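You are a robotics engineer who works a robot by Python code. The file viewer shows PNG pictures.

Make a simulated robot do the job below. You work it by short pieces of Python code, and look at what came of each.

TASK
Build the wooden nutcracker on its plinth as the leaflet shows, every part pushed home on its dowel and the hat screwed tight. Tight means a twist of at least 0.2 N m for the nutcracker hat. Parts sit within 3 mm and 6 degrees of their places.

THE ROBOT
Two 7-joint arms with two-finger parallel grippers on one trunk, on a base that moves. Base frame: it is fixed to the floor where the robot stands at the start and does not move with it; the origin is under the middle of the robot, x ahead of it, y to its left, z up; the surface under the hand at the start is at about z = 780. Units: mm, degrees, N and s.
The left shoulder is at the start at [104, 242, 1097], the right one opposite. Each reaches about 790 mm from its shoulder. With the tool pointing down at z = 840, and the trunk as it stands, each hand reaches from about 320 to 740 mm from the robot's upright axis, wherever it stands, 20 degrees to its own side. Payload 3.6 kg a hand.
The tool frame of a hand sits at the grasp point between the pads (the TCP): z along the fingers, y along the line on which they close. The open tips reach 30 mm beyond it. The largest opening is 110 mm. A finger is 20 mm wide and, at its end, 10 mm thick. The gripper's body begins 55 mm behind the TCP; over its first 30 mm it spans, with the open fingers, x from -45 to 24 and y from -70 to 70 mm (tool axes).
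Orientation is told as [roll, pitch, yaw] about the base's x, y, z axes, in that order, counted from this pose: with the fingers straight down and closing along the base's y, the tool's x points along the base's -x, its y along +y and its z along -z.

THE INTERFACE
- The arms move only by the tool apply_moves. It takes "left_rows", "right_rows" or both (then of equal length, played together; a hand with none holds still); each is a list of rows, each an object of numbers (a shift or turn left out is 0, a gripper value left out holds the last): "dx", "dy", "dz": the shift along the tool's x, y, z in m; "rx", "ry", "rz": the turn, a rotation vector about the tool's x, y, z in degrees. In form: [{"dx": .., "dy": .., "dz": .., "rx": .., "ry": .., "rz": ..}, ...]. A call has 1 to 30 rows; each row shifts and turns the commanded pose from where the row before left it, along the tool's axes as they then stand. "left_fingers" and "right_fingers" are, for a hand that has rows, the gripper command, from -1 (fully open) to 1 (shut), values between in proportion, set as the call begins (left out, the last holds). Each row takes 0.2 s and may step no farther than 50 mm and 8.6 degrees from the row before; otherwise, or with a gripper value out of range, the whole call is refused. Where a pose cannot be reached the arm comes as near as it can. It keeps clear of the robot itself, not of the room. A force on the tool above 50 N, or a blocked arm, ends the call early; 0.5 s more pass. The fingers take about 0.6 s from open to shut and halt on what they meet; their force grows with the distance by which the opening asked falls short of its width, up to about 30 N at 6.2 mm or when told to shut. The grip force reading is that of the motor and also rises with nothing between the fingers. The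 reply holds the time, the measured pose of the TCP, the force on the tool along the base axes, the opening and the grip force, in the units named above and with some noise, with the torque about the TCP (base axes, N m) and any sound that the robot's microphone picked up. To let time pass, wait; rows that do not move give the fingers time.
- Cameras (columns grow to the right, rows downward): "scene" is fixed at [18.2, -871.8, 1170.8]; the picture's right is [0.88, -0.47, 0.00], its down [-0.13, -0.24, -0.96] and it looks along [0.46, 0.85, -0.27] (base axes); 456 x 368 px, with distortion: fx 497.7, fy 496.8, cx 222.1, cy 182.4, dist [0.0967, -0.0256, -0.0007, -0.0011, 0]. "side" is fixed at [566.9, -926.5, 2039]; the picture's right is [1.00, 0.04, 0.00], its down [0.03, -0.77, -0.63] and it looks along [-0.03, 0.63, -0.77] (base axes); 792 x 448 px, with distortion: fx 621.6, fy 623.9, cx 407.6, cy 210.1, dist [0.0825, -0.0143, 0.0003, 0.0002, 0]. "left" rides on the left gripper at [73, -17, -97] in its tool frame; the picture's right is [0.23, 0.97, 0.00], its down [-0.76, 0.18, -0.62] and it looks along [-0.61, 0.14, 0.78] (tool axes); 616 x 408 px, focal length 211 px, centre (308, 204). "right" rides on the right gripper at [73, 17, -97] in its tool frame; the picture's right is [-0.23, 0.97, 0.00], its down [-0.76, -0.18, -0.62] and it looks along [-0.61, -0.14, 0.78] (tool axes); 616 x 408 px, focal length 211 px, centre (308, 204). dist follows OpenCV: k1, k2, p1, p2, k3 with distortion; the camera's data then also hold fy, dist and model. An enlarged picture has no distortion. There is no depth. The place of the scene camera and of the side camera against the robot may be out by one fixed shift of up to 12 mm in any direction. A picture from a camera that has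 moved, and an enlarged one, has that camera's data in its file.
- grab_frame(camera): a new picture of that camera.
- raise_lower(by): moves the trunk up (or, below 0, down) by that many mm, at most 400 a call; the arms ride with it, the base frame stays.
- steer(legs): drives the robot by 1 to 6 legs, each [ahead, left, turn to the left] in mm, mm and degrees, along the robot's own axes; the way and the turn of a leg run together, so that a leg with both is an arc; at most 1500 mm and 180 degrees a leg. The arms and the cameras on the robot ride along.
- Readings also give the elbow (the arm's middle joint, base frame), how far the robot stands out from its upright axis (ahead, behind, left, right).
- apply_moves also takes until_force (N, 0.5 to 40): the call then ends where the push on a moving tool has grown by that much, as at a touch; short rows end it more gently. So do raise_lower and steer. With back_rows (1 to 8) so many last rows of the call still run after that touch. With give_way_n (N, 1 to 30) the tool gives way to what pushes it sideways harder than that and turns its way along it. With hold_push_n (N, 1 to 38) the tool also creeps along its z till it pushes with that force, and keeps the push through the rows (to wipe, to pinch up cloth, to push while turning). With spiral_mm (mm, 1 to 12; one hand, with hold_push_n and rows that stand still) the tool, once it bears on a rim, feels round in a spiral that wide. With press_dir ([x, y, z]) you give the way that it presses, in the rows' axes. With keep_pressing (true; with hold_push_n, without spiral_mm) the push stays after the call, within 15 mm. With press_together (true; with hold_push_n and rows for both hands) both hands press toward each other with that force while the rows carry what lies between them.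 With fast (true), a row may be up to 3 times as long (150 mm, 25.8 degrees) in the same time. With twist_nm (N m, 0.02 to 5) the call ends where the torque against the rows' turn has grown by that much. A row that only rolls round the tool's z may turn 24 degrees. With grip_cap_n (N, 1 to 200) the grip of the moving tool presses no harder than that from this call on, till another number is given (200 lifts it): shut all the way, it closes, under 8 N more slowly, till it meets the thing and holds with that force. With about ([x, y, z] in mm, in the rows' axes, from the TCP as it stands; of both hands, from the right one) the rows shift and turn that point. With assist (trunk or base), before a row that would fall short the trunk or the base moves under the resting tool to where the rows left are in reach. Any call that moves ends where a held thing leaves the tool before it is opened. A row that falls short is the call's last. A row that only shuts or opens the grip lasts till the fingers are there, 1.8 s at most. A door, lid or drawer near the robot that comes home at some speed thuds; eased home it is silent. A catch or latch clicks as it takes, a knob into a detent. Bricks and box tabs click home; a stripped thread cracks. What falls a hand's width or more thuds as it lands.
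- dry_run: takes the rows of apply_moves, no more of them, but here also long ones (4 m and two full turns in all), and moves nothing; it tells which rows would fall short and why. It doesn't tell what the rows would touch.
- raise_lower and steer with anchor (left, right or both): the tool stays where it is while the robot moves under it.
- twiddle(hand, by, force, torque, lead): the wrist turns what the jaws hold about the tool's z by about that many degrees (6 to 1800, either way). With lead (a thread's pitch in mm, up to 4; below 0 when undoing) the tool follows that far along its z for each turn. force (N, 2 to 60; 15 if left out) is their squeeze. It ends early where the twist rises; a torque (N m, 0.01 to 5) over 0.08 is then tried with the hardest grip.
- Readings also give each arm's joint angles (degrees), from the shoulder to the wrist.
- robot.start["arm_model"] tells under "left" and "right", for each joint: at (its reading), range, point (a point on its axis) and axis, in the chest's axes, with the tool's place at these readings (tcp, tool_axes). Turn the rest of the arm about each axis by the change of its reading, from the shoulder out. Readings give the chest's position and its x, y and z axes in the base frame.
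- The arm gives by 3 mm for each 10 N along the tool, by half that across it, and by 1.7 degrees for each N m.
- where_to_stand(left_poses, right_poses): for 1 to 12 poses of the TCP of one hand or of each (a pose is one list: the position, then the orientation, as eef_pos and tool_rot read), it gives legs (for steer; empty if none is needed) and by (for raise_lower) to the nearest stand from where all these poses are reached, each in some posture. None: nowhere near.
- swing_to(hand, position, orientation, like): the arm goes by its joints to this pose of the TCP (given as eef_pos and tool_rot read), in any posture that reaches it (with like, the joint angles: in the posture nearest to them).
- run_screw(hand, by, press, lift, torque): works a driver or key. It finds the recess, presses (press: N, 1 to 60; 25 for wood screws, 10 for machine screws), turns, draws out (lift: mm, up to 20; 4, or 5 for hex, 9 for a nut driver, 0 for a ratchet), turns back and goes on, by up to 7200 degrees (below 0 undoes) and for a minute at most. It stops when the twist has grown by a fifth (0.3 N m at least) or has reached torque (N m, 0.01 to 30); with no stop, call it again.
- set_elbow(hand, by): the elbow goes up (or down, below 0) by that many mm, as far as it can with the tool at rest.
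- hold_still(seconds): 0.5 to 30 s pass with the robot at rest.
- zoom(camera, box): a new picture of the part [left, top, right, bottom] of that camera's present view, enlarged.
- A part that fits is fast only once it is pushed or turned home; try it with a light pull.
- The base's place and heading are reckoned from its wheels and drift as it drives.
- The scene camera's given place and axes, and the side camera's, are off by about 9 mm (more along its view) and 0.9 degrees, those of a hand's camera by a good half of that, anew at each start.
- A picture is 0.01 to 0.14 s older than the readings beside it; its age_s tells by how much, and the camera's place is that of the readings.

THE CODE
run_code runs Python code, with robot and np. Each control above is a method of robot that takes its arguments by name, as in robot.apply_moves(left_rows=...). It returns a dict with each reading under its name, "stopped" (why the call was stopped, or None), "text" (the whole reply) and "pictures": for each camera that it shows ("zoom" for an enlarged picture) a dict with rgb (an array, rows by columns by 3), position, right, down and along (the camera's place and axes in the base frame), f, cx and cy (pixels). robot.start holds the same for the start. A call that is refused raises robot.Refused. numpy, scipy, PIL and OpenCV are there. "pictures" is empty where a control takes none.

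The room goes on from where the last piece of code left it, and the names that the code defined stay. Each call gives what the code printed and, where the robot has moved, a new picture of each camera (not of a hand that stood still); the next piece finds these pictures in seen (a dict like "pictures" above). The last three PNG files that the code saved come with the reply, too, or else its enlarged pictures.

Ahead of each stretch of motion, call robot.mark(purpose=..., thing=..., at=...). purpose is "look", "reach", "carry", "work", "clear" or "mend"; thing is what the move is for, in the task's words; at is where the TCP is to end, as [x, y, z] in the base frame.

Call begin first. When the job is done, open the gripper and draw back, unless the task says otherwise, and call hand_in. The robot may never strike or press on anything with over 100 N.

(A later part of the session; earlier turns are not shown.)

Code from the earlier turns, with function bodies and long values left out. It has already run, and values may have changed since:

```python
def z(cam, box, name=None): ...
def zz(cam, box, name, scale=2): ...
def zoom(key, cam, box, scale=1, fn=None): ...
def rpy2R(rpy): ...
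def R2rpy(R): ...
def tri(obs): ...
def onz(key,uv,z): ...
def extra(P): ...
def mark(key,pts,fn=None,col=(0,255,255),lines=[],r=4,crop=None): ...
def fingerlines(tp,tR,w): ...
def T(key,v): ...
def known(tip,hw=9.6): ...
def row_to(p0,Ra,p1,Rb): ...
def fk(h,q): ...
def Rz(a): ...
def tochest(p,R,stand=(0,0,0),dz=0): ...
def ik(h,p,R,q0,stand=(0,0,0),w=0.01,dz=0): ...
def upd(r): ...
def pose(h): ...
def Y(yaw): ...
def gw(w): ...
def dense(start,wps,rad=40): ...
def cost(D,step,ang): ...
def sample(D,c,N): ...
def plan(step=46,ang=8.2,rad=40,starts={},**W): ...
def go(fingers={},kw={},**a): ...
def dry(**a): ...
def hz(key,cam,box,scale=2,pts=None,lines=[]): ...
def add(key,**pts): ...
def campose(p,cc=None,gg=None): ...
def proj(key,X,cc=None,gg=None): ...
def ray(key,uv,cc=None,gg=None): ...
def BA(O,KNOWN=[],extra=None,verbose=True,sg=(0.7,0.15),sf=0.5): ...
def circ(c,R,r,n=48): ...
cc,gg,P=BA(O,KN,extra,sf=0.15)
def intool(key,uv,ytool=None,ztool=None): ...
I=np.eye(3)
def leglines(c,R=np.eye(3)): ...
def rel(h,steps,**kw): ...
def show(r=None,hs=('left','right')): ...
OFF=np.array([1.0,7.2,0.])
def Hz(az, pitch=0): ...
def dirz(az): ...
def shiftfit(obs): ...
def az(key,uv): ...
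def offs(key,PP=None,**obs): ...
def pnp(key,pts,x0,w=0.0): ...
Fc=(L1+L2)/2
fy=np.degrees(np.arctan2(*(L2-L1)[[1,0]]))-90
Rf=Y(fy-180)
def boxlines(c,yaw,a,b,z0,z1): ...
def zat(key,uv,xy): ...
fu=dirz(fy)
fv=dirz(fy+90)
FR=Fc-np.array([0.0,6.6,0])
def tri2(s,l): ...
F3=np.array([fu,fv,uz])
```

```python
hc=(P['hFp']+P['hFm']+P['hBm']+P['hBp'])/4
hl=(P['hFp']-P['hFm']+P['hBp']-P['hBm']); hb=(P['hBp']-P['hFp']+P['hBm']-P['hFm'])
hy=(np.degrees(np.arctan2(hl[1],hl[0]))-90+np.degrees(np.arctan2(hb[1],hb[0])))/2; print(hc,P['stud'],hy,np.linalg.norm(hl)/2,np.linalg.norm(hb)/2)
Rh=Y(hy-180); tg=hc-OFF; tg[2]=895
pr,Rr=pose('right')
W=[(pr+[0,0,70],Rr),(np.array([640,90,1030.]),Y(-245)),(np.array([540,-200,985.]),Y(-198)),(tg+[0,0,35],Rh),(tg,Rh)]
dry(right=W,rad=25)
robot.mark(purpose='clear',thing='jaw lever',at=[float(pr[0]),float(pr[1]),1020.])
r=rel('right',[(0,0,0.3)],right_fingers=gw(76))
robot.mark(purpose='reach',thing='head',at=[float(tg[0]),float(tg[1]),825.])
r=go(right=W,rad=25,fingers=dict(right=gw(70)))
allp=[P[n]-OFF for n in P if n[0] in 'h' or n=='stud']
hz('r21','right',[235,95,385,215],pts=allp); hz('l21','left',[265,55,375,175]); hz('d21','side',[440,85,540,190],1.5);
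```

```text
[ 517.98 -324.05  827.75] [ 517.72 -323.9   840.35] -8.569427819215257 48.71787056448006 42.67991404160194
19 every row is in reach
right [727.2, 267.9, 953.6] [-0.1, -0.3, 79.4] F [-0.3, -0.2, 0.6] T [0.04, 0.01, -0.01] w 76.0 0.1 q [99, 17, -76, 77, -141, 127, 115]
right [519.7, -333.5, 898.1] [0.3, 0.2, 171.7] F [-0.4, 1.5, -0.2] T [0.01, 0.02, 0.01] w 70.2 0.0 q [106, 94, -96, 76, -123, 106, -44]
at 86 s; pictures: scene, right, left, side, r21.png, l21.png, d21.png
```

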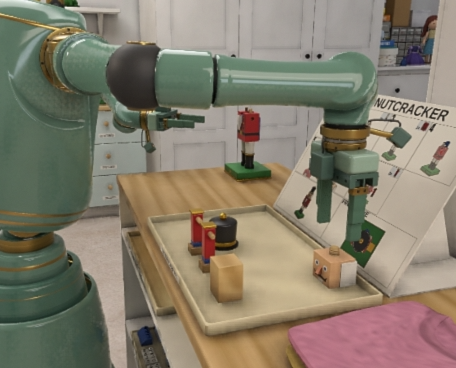

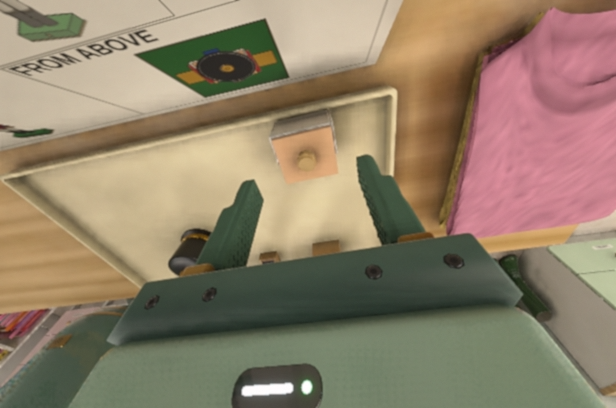

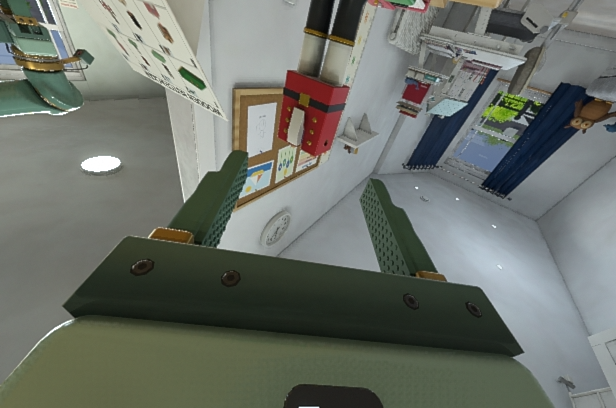

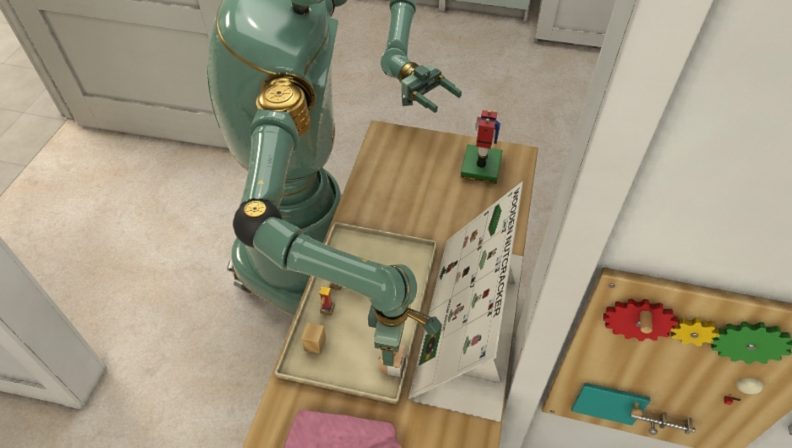

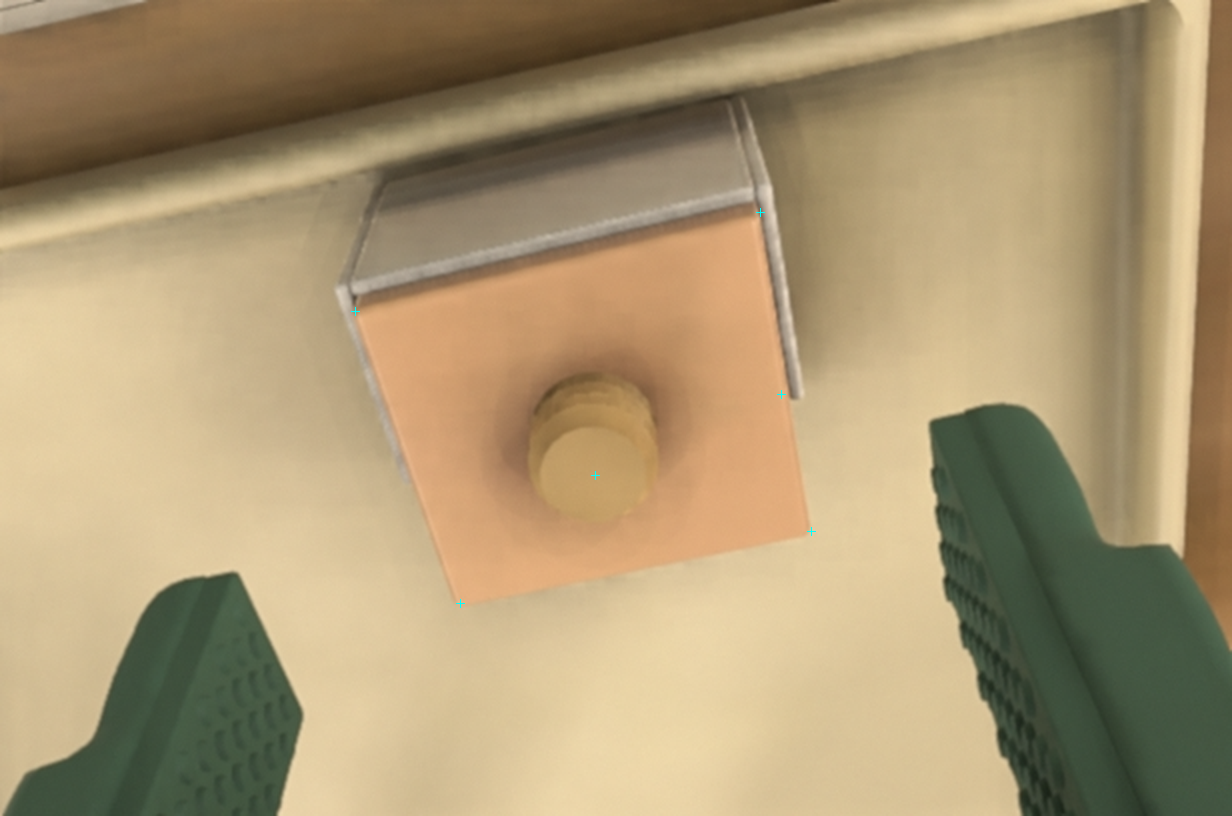

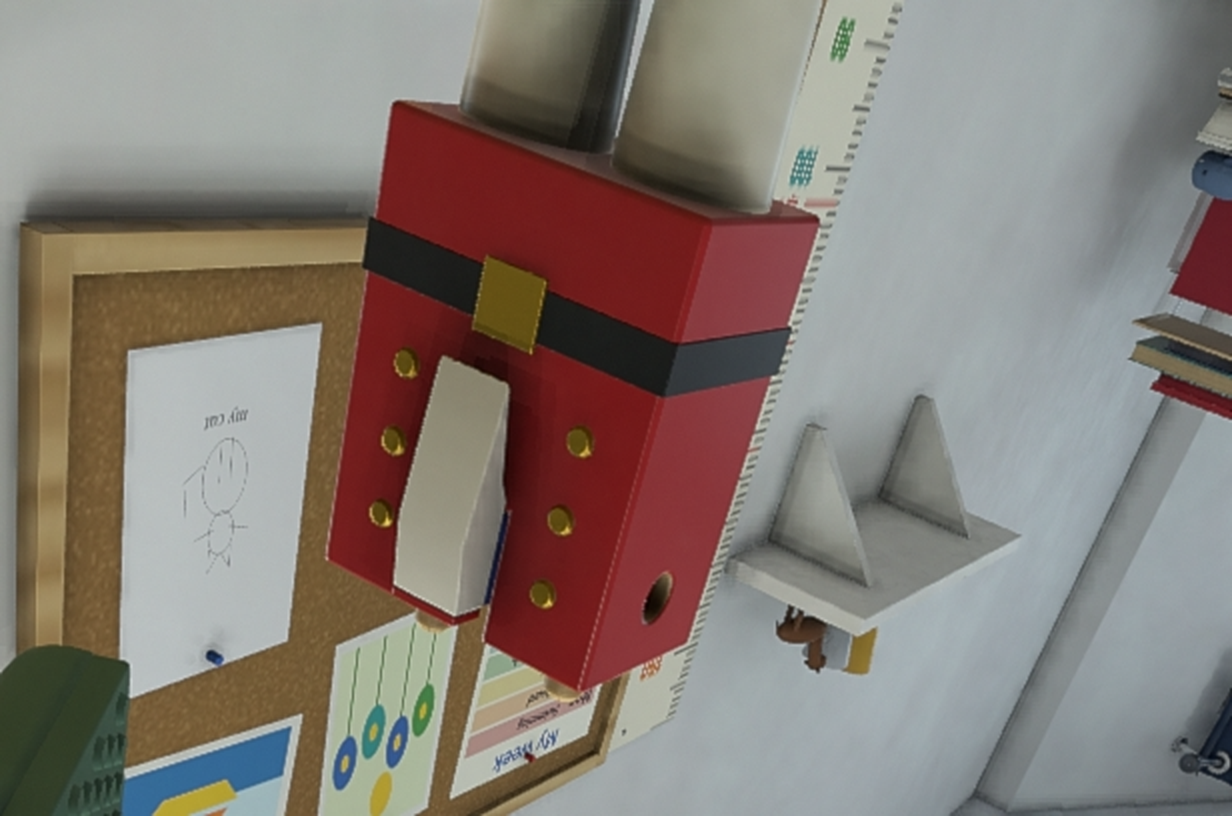

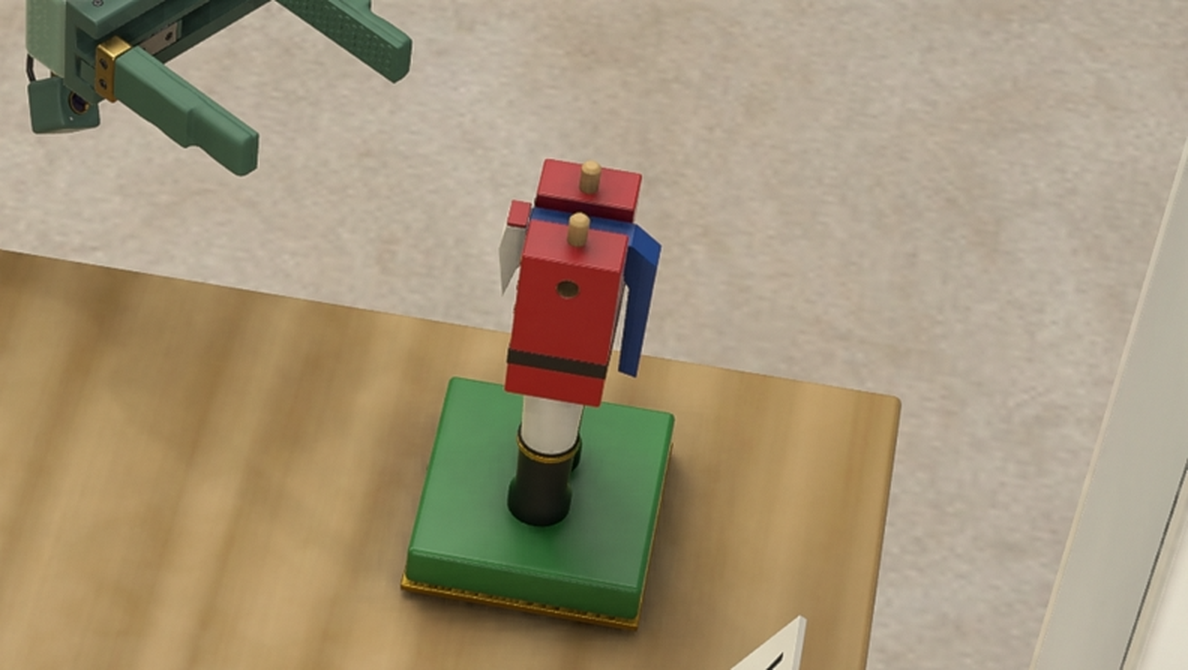

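```python
o=offs('r21',hBp=(357,310),hBm=(759,213),hFm=(811,533),hFp=(459,605),stud=(594,474))
tg=hc-o; tg[2]=825.5
r=go(right=[(tg+[0,0,50],Rh),(tg,Rh)],step=25)
r=upd(robot.apply_moves(right_rows=[{}],right_fingers=1)); show(r,['right'])
hz('r22','right',[225,110,395,260]); hz('s22','scene',[300,205,420,300]);
```

```text
offset [0.93 7.12 0.01] rms px 1.2254448544198977
right [516.7, -331.4, 824.0] [-0.4, -0.2, 171.2] F [-0.3, 0.0, 0.0] T [-0.01, 0.0, 0.01] w 70.2 0.1 q [99, 92, -104, 73, -110, 88, -37]
right [516.7, -331.0, 823.5] [-0.4, -0.2, 171.2] F [0.6, -0.4, 0.8] T [-0.02, -0.03, -0.02] w 53.4 30.0 q [99, 92, -104, 73, -110, 87, -37]
at 89 s; pictures: scene, right, side, r22.png, s22.png
```

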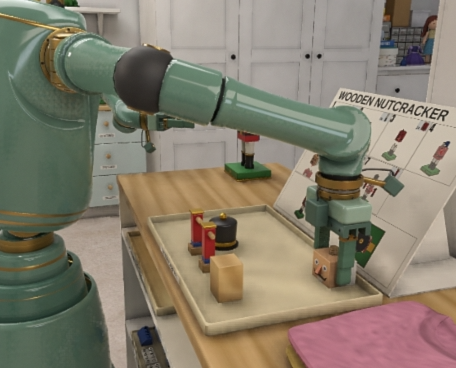

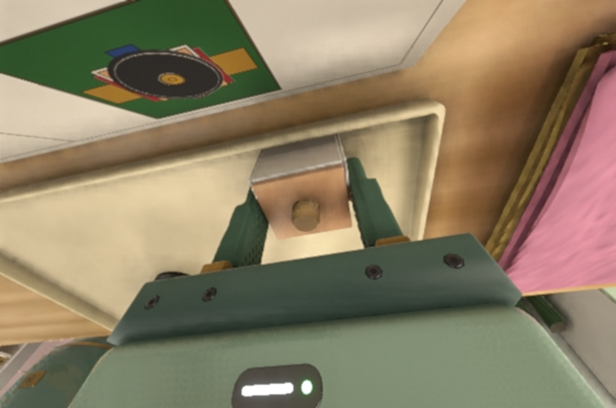

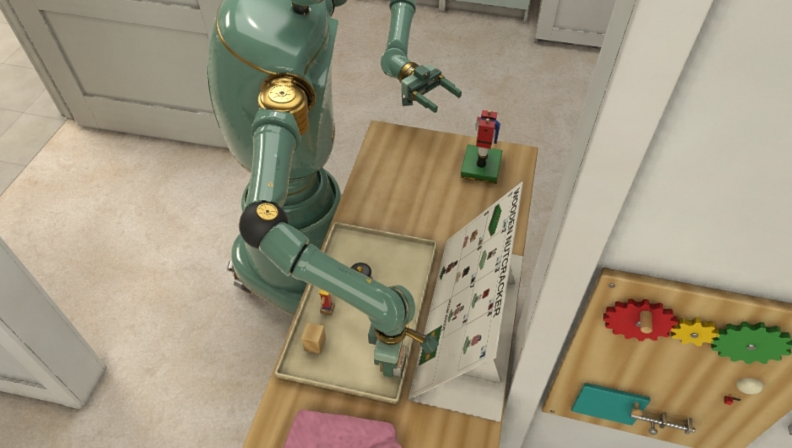

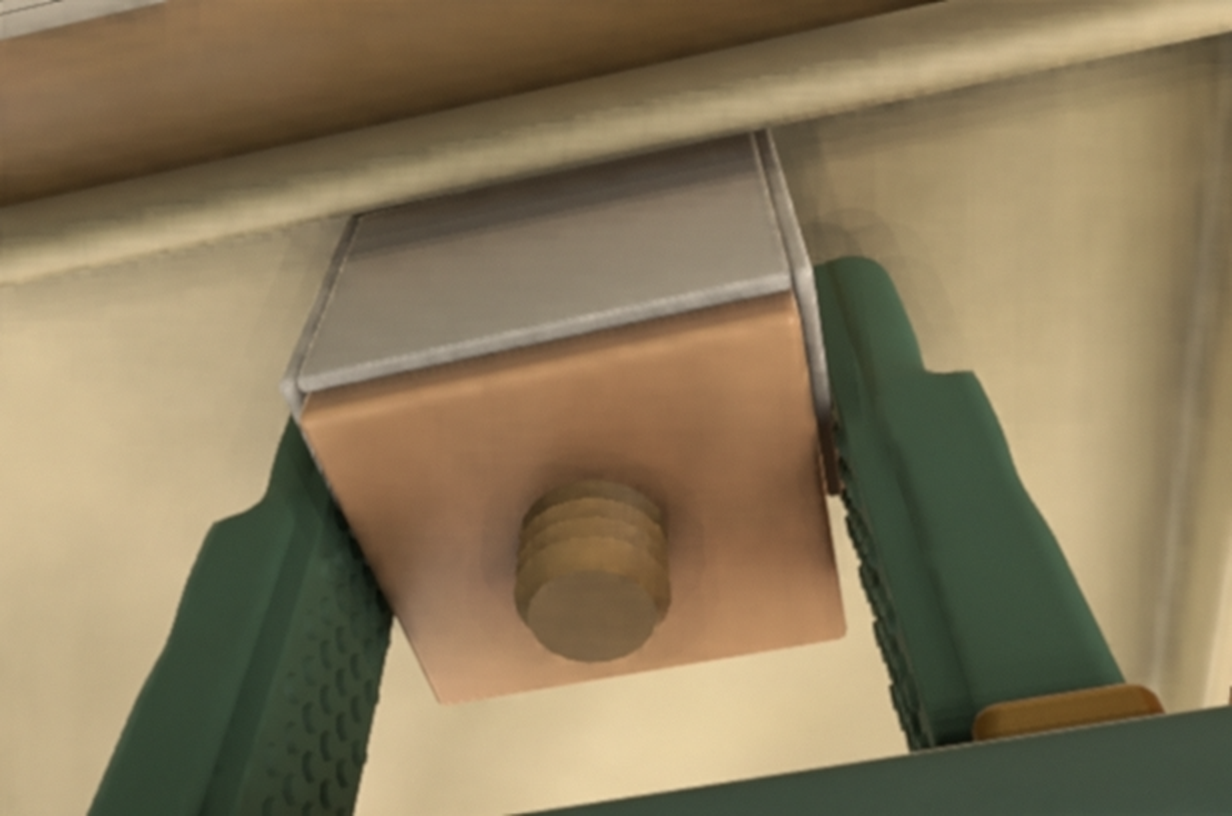

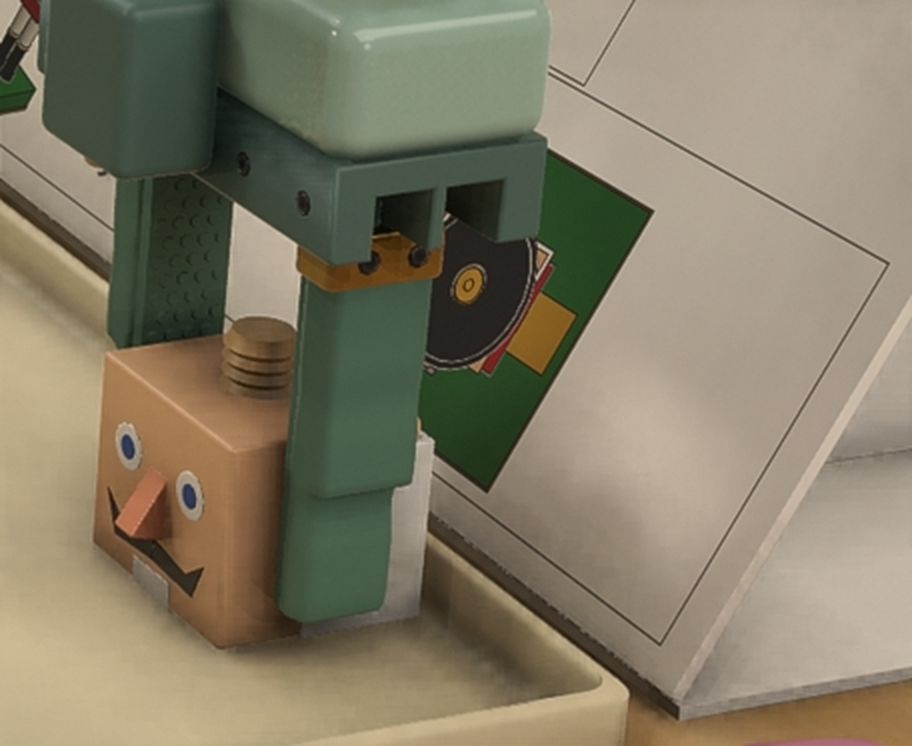

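```python
xh=pnp('r22',[((21.4,-24.4,0),(306,428)),((21.4,24.4,0),(795,323)),((-21.4,24.4,0),(846,636)),((-21.4,-24.4,0),(440,704)),((0,0,-12.6),(590,616))],[0,0,-3,0,0,0],w=5)
tg=FR+[0,0,1013]-Rf@np.array([xh[0],0,0])
pr,Rr=pose('right')
W=[(pr+[-3,0,90],Rr),(np.array([545,-130,1000.]),Rf),(tg+[-30,-70,25],Rf),(tg+[0,0,15],Rf),(tg,Rf)]
dry(right=W,rad=35)
robot.mark(purpose='carry',thing='head onto the body dowels',at=[float(tg[0]),float(tg[1]),996.])
r=go(right=W,rad=35)
Bc=Fc*[1,1,0]
L=boxlines(Fc,fy,21.7,24.7,973,1016)
hz('s23','scene',[212,80,288,145],lines=L); hz('l23','left',[255,125,358,193]); hz('r23','right',[235,95,385,250]);
```

```text
in tool [-0.35 -1.88 -1.84 -0.06  0.37 -0.05] rms 2.659676255337436
19 every row is in reach
right [726.4, 270.1, 1013.5] [0.3, 0.1, 169.5] F [-0.1, 0.5, -0.8] T [-0.02, -0.01, 0.01] w 53.4 29.9 q [109, 16, -80, 74, -134, 128, 23]
at 93 s; pictures: scene, right, side, s23.png, l23.png, r23.png
```

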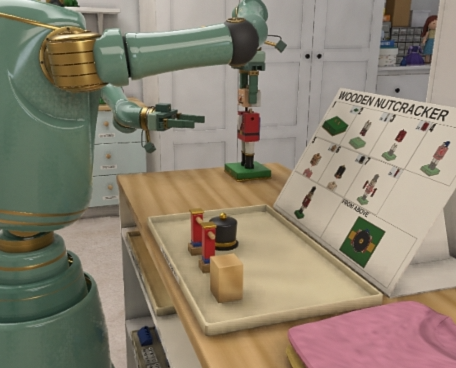

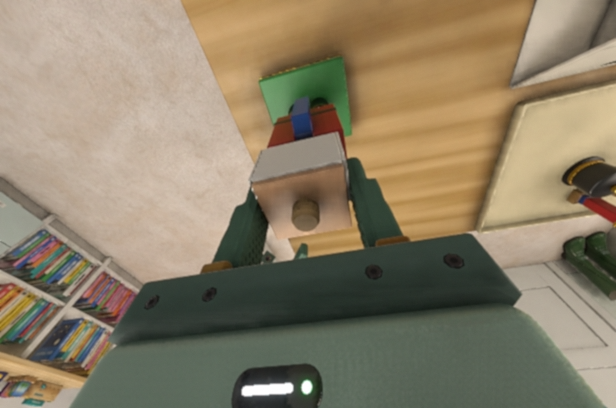

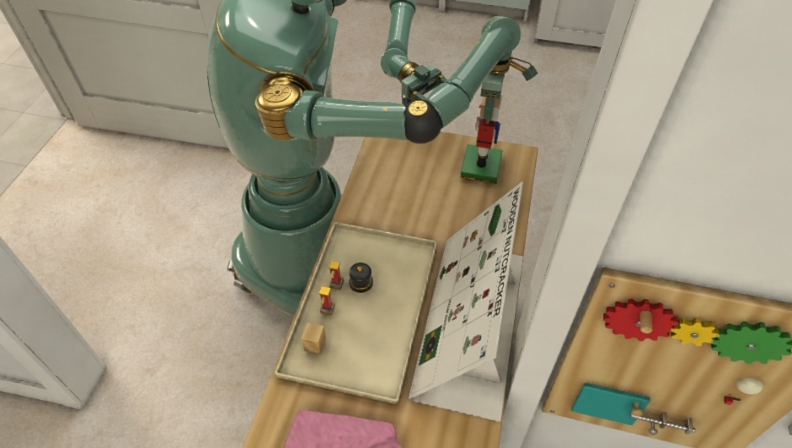

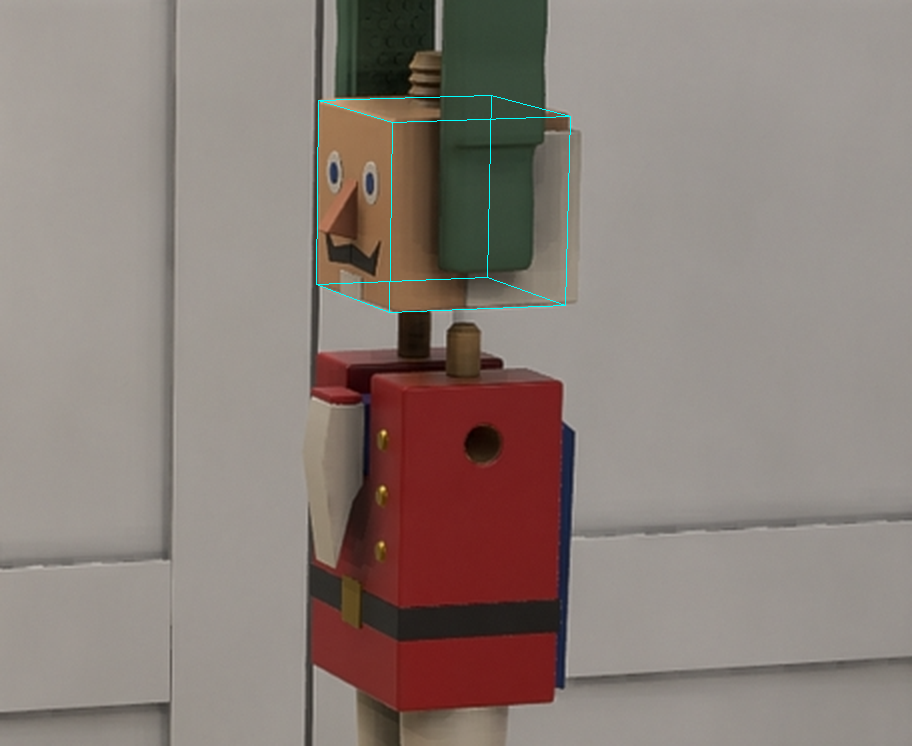

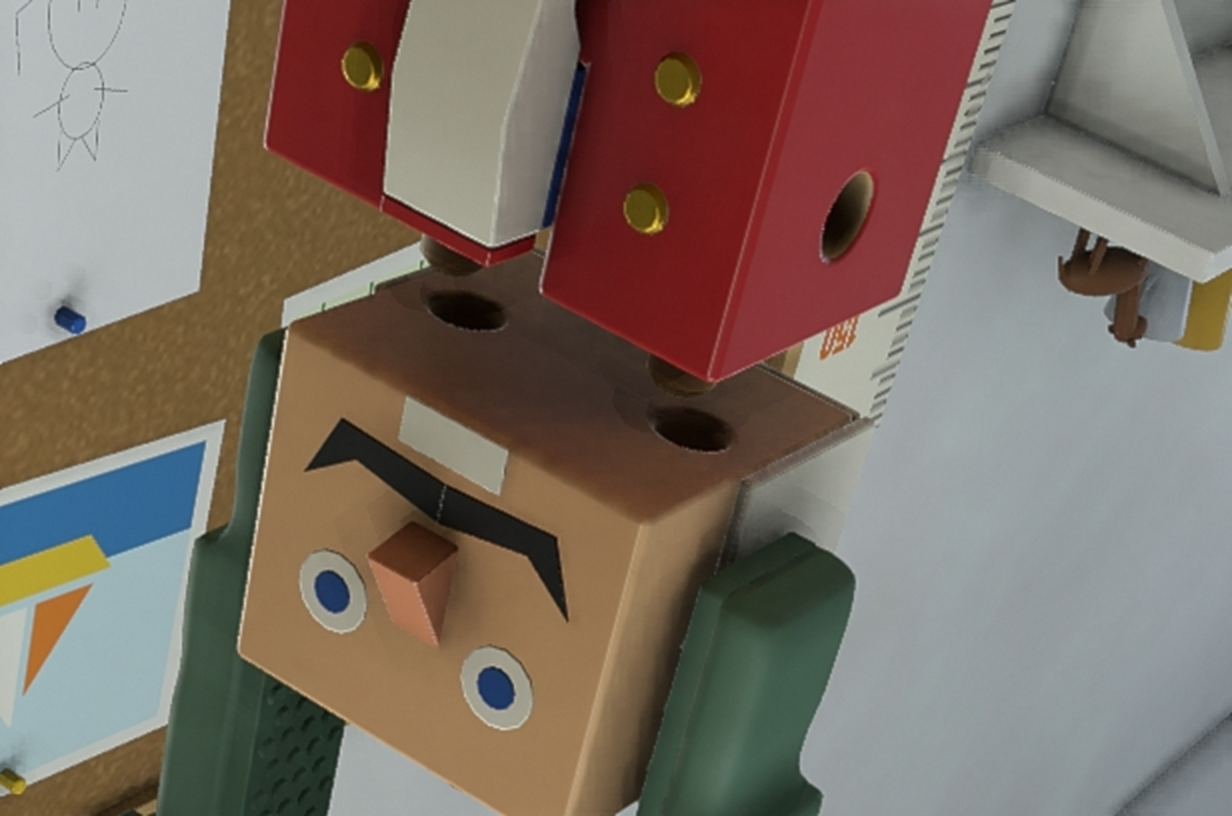

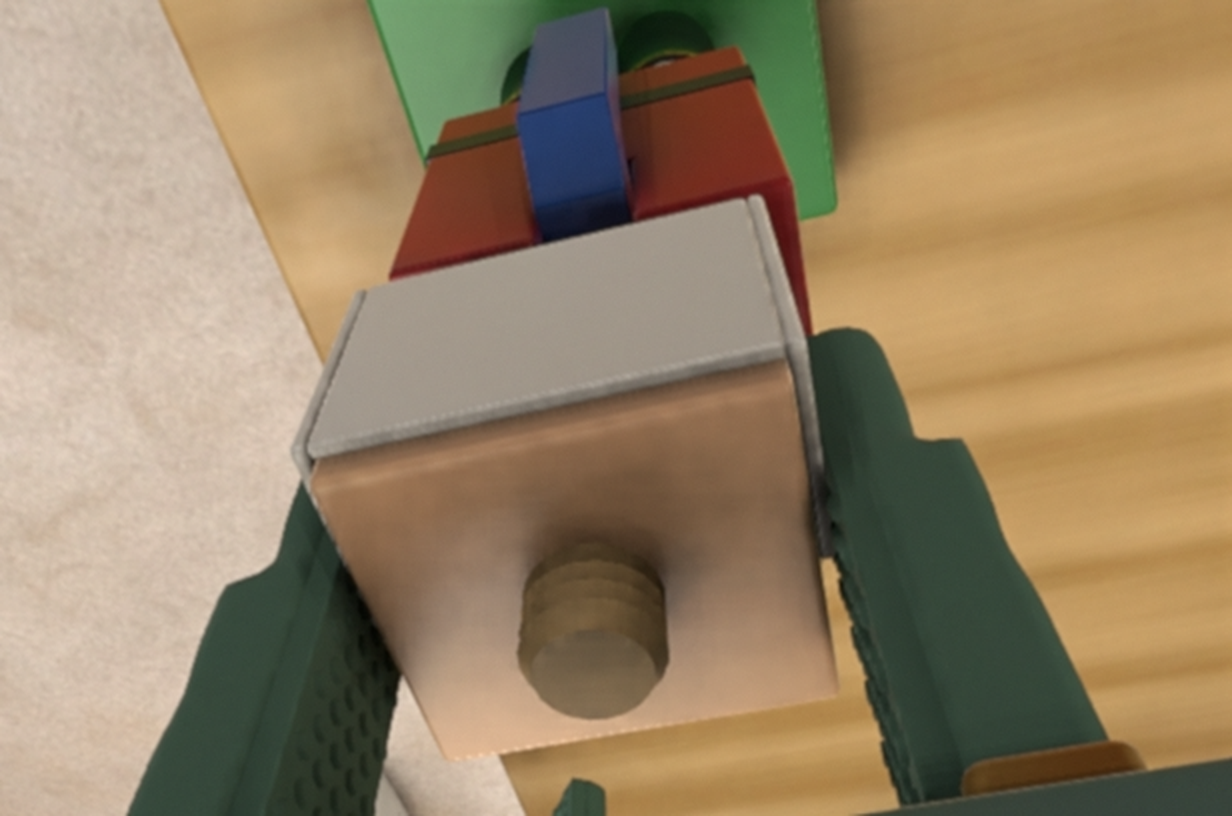

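```python
h1=tri2(('s23',(392,311)),('l23',(287,326))); h2=tri2(('s23',(318,285)),('l23',(645,523)))
b1=tri2(('s23',(403,390)),('l23',(266,147))); b2=tri2(('s23',(318,354)),('l23',(712,381)))
d=F3@((h1+h2)/2-(b1+b2)/2); print(d,F3@(h2-h1),F3@(b2-b1))
du=d[0]+(21.4-19.6); dv=d[1]; print(du,dv)
```

```text
[-0.91  2.13 17.1 ] [-0.47 48.83 -0.38] [ 0.19 58.11  0.08]
0.8895227662572459 2.1268731148181788
at 93 s; pictures: none, as the robot has not moved
```

```python
robot.mark(purpose='work',thing='push the head onto the body dowels',at=[725.3,268.,996.])
r=rel('right',[-0.9*fu-2.3*fv+[0,0,-1.5]]+[(0,0,-3)]*9,until_force=16)
hz('s24','scene',[212,80,288,145]); hz('l24','left',[255,125,358,193]);
```

```text
STOPPED: stopped in row 9 (right hand): the force on the tool changed by as much as was asked; the commanded pose now lies on the row's line, as far along as the tool got
right [724.8, 267.4, 997.1] [-0.3, 0.2, 169.7] F [0.9, 1.4, 3.0] T [0.11, 0.07, 0.01] w 53.4 29.9 q [106, 17, -79, 77, -136, 128, 25]
at 96 s; pictures: scene, right, side, s24.png, l24.png
```

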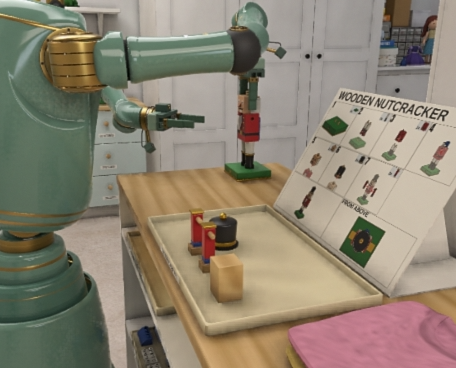

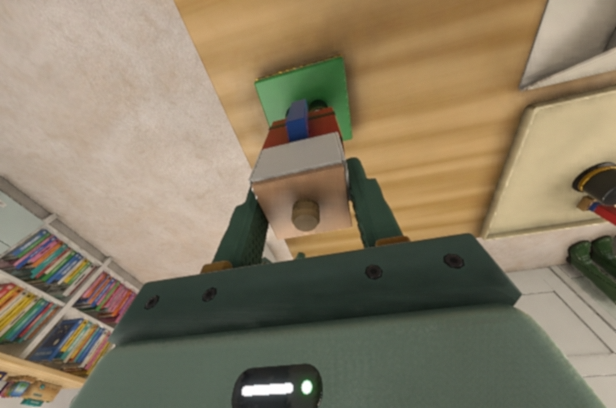

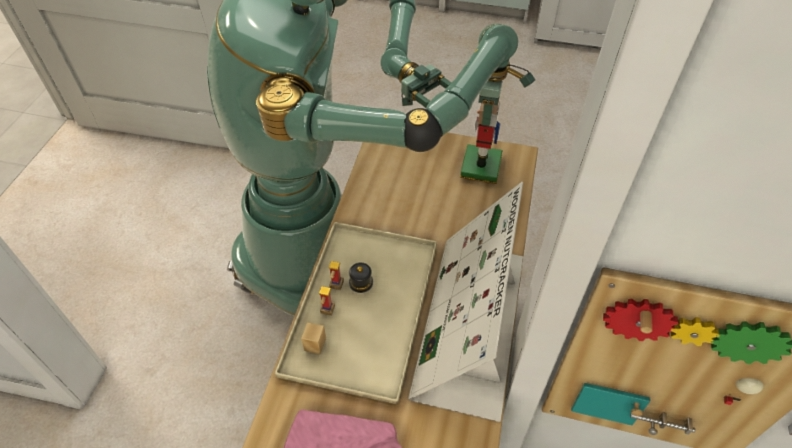

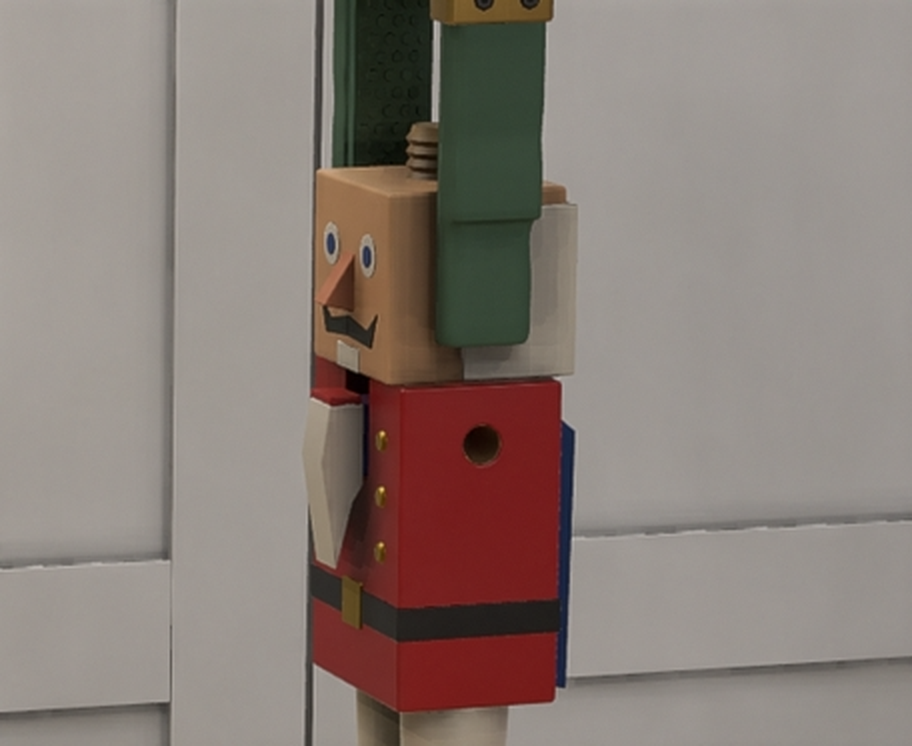

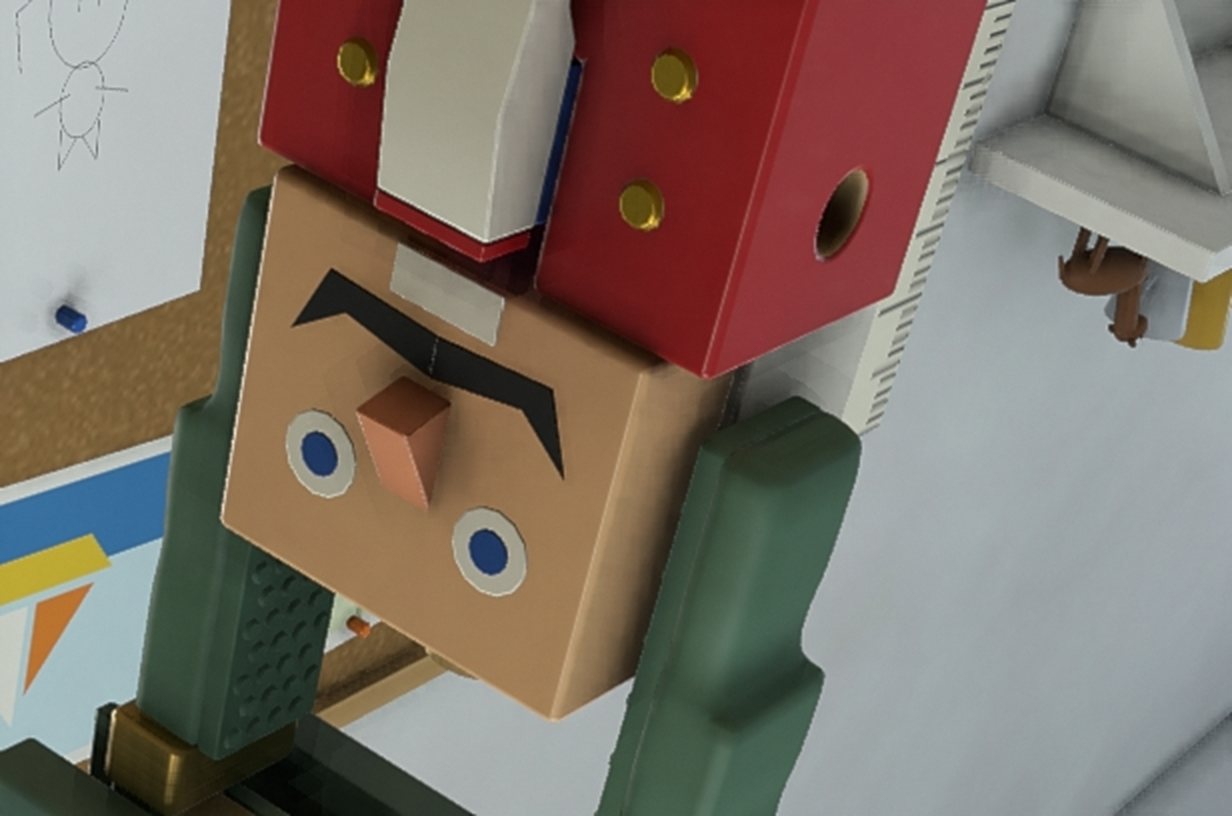

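```python
r=rel('right',[(0.3,0.3,-3),(0,0,-3)]+[(0,0,-2)]*5,until_force=24)
r=rel('right',[(0,0,1.3),(0,0,1.3),(0,0,1.2),(0,0,0),(0,0,0),(0,0,0)])
hz('s25','scene',[212,80,288,145]); hz('l25','left',[255,55,385,193]);
```

```text
right [723.7, 268.9, 993.0] [0.0, 0.8, 169.7] F [2.4, 0.9, 23.8] T [-0.07, -0.07, 0.02] w 53.5 30.3 q [106, 17, -79, 77, -136, 127, 25]
right [724.0, 268.8, 993.0] [-0.1, 0.6, 169.6] F [0.1, 0.1, 13.5] T [0.05, -0.14, 0.04] w 53.4 29.6 q [106, 17, -79, 77, -136, 127, 25]
at 99 s; pictures: scene, right, left, side, s25.png, l25.png
```

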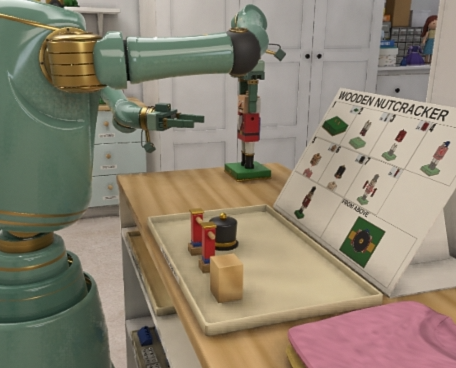

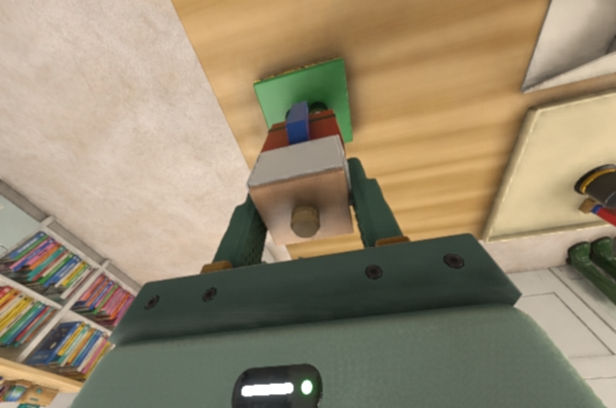

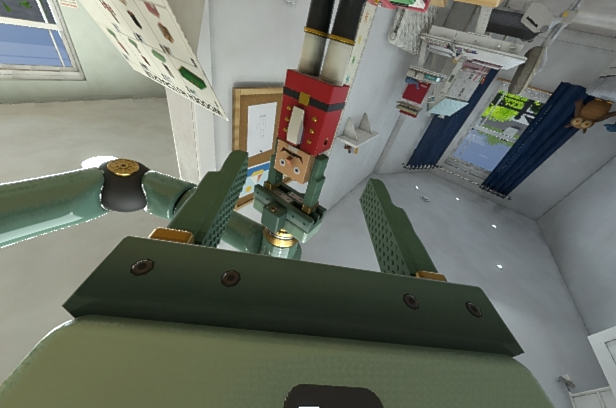

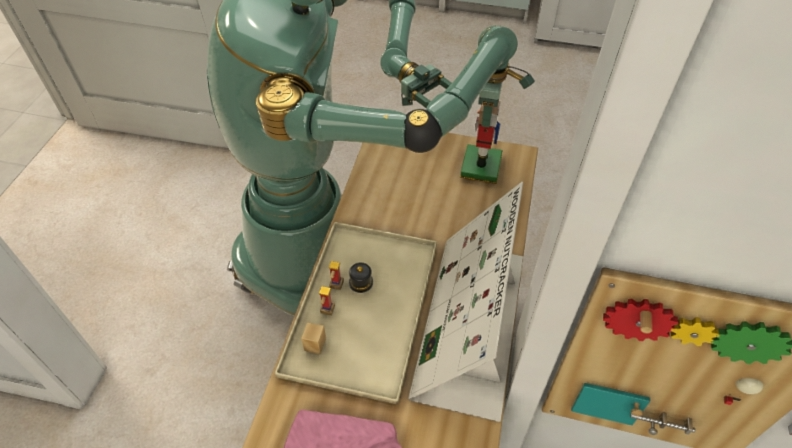

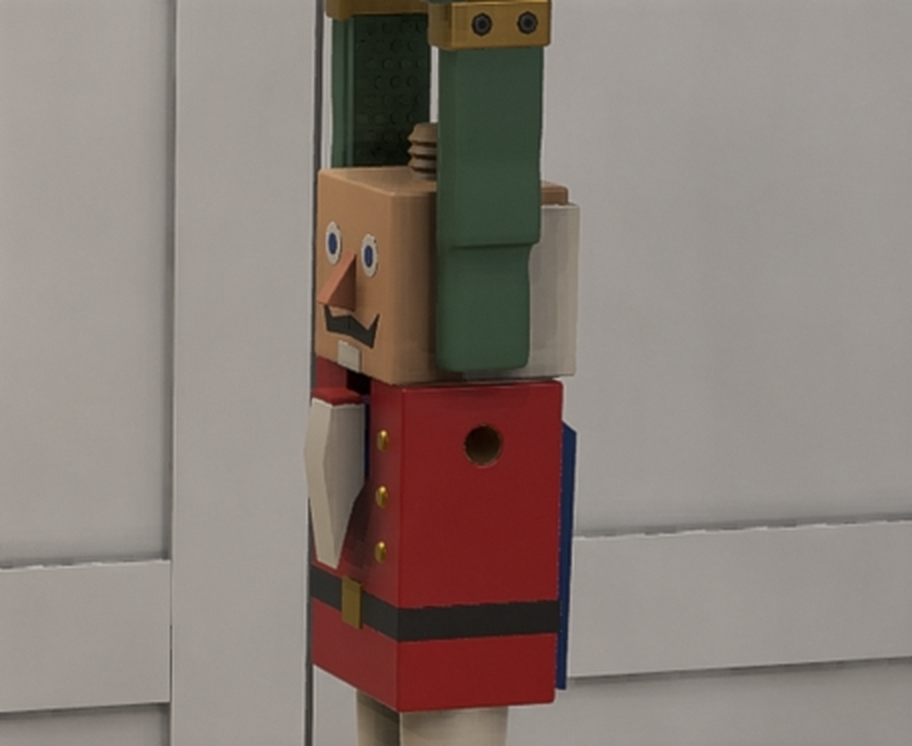

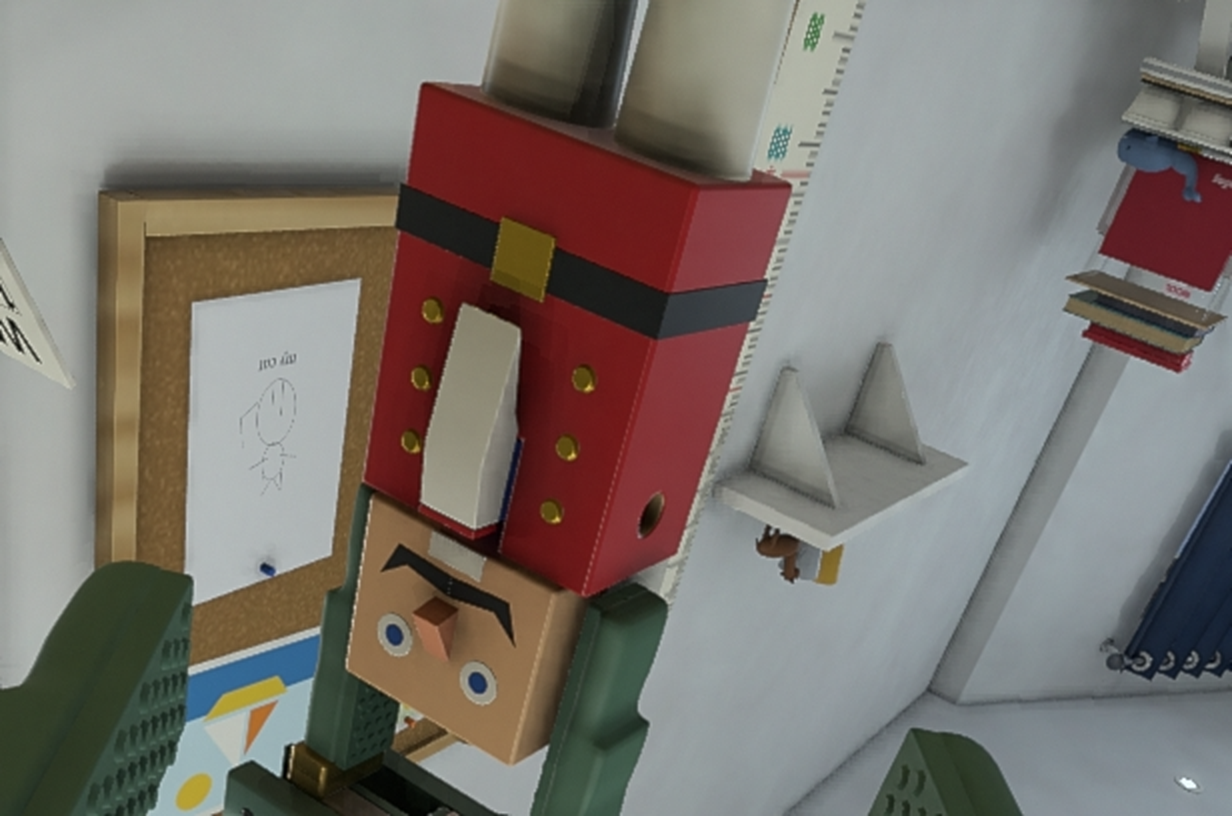

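```python
r=rel('right',[(0,0,3),(0,0,3),(0,0,2.6),(0,0,0),(0,0,0),(0,0,0)])
hz('s25','scene',[212,80,288,145]); hz('l25','left',[255,55,385,193]);
```

```text
right [724.9, 268.3, 992.5] [0.1, 0.3, 169.6] F [0.1, 0.1, 0.5] T [0.03, -0.03, 0.02] w 53.4 30.6 q [106, 17, -79, 76, -136, 128, 25]
at 101 s; pictures: scene, left, side, s25.png, l25.png
```

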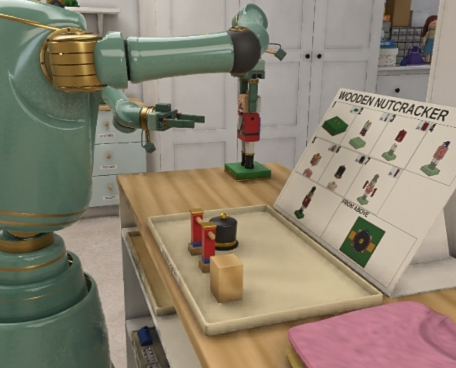

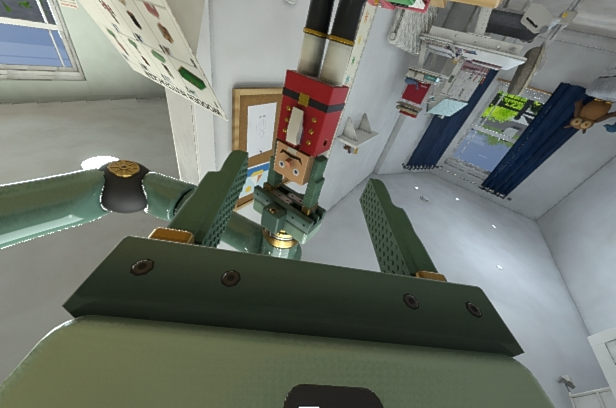

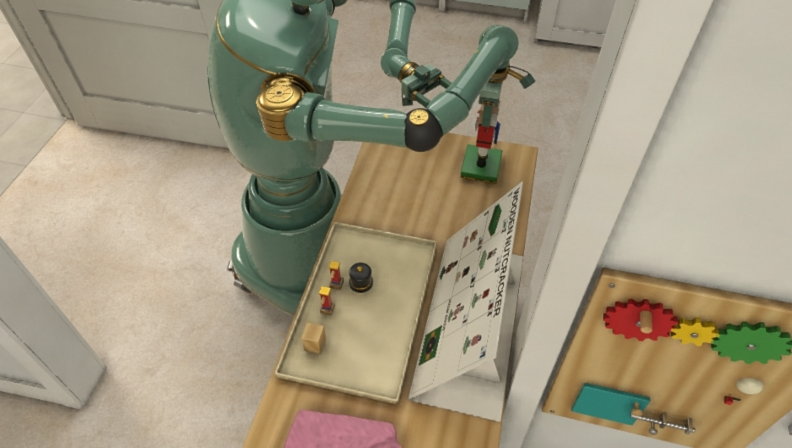

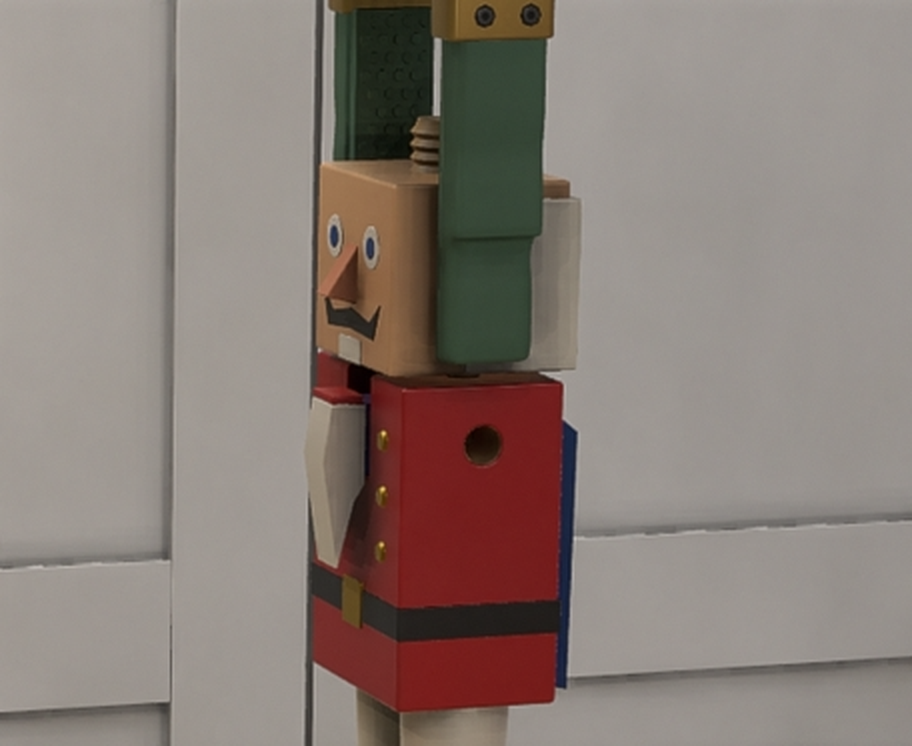

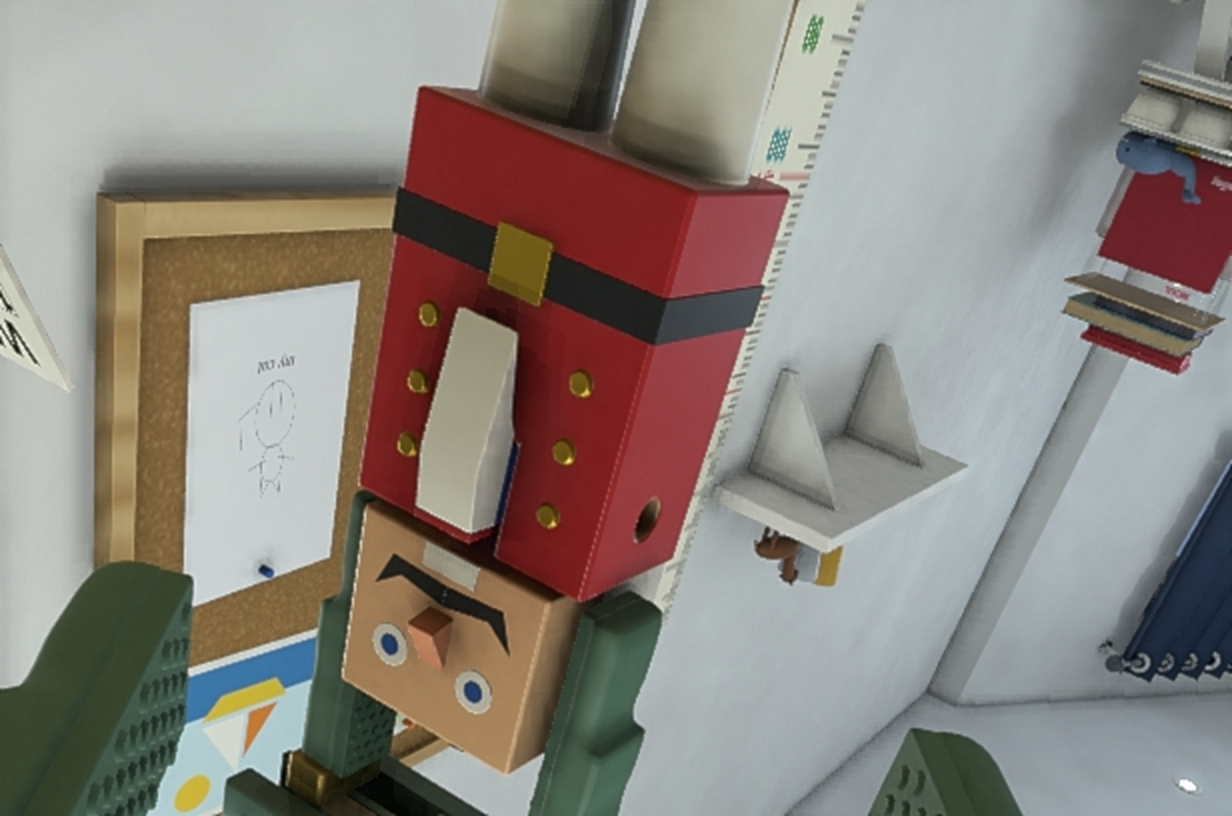

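```python
robot.mark(purpose='work',thing='seat the head',at=[725.,268.3,990.])
r=rel('right',[(0,0,-2),(0,0,-1.2)])
K=P['knob']*[1,1,0]
L=[circ(K+[0,0,784.7],I,28.3),circ(K+[0,0,788.7],I,28.3),circ(K+[0,0,792],I,24.3),circ(K+[0,0,830],I,25)]
for k in('sc_a','r1_b','r2_b'): mark(k,[],lines=L,fn=k+'_m.png')
```

```text
right [726.6, 268.6, 990.6] [0.0, 0.4, 169.6] F [0.5, 0.2, 3.7] T [0.02, -0.04, 0.0] w 53.4 29.8 q [106, 17, -79, 76, -136, 127, 25]
at 101 s; pictures: scene, side, sc_a_m.png, r1_b_m.png, r2_b_m.png
```

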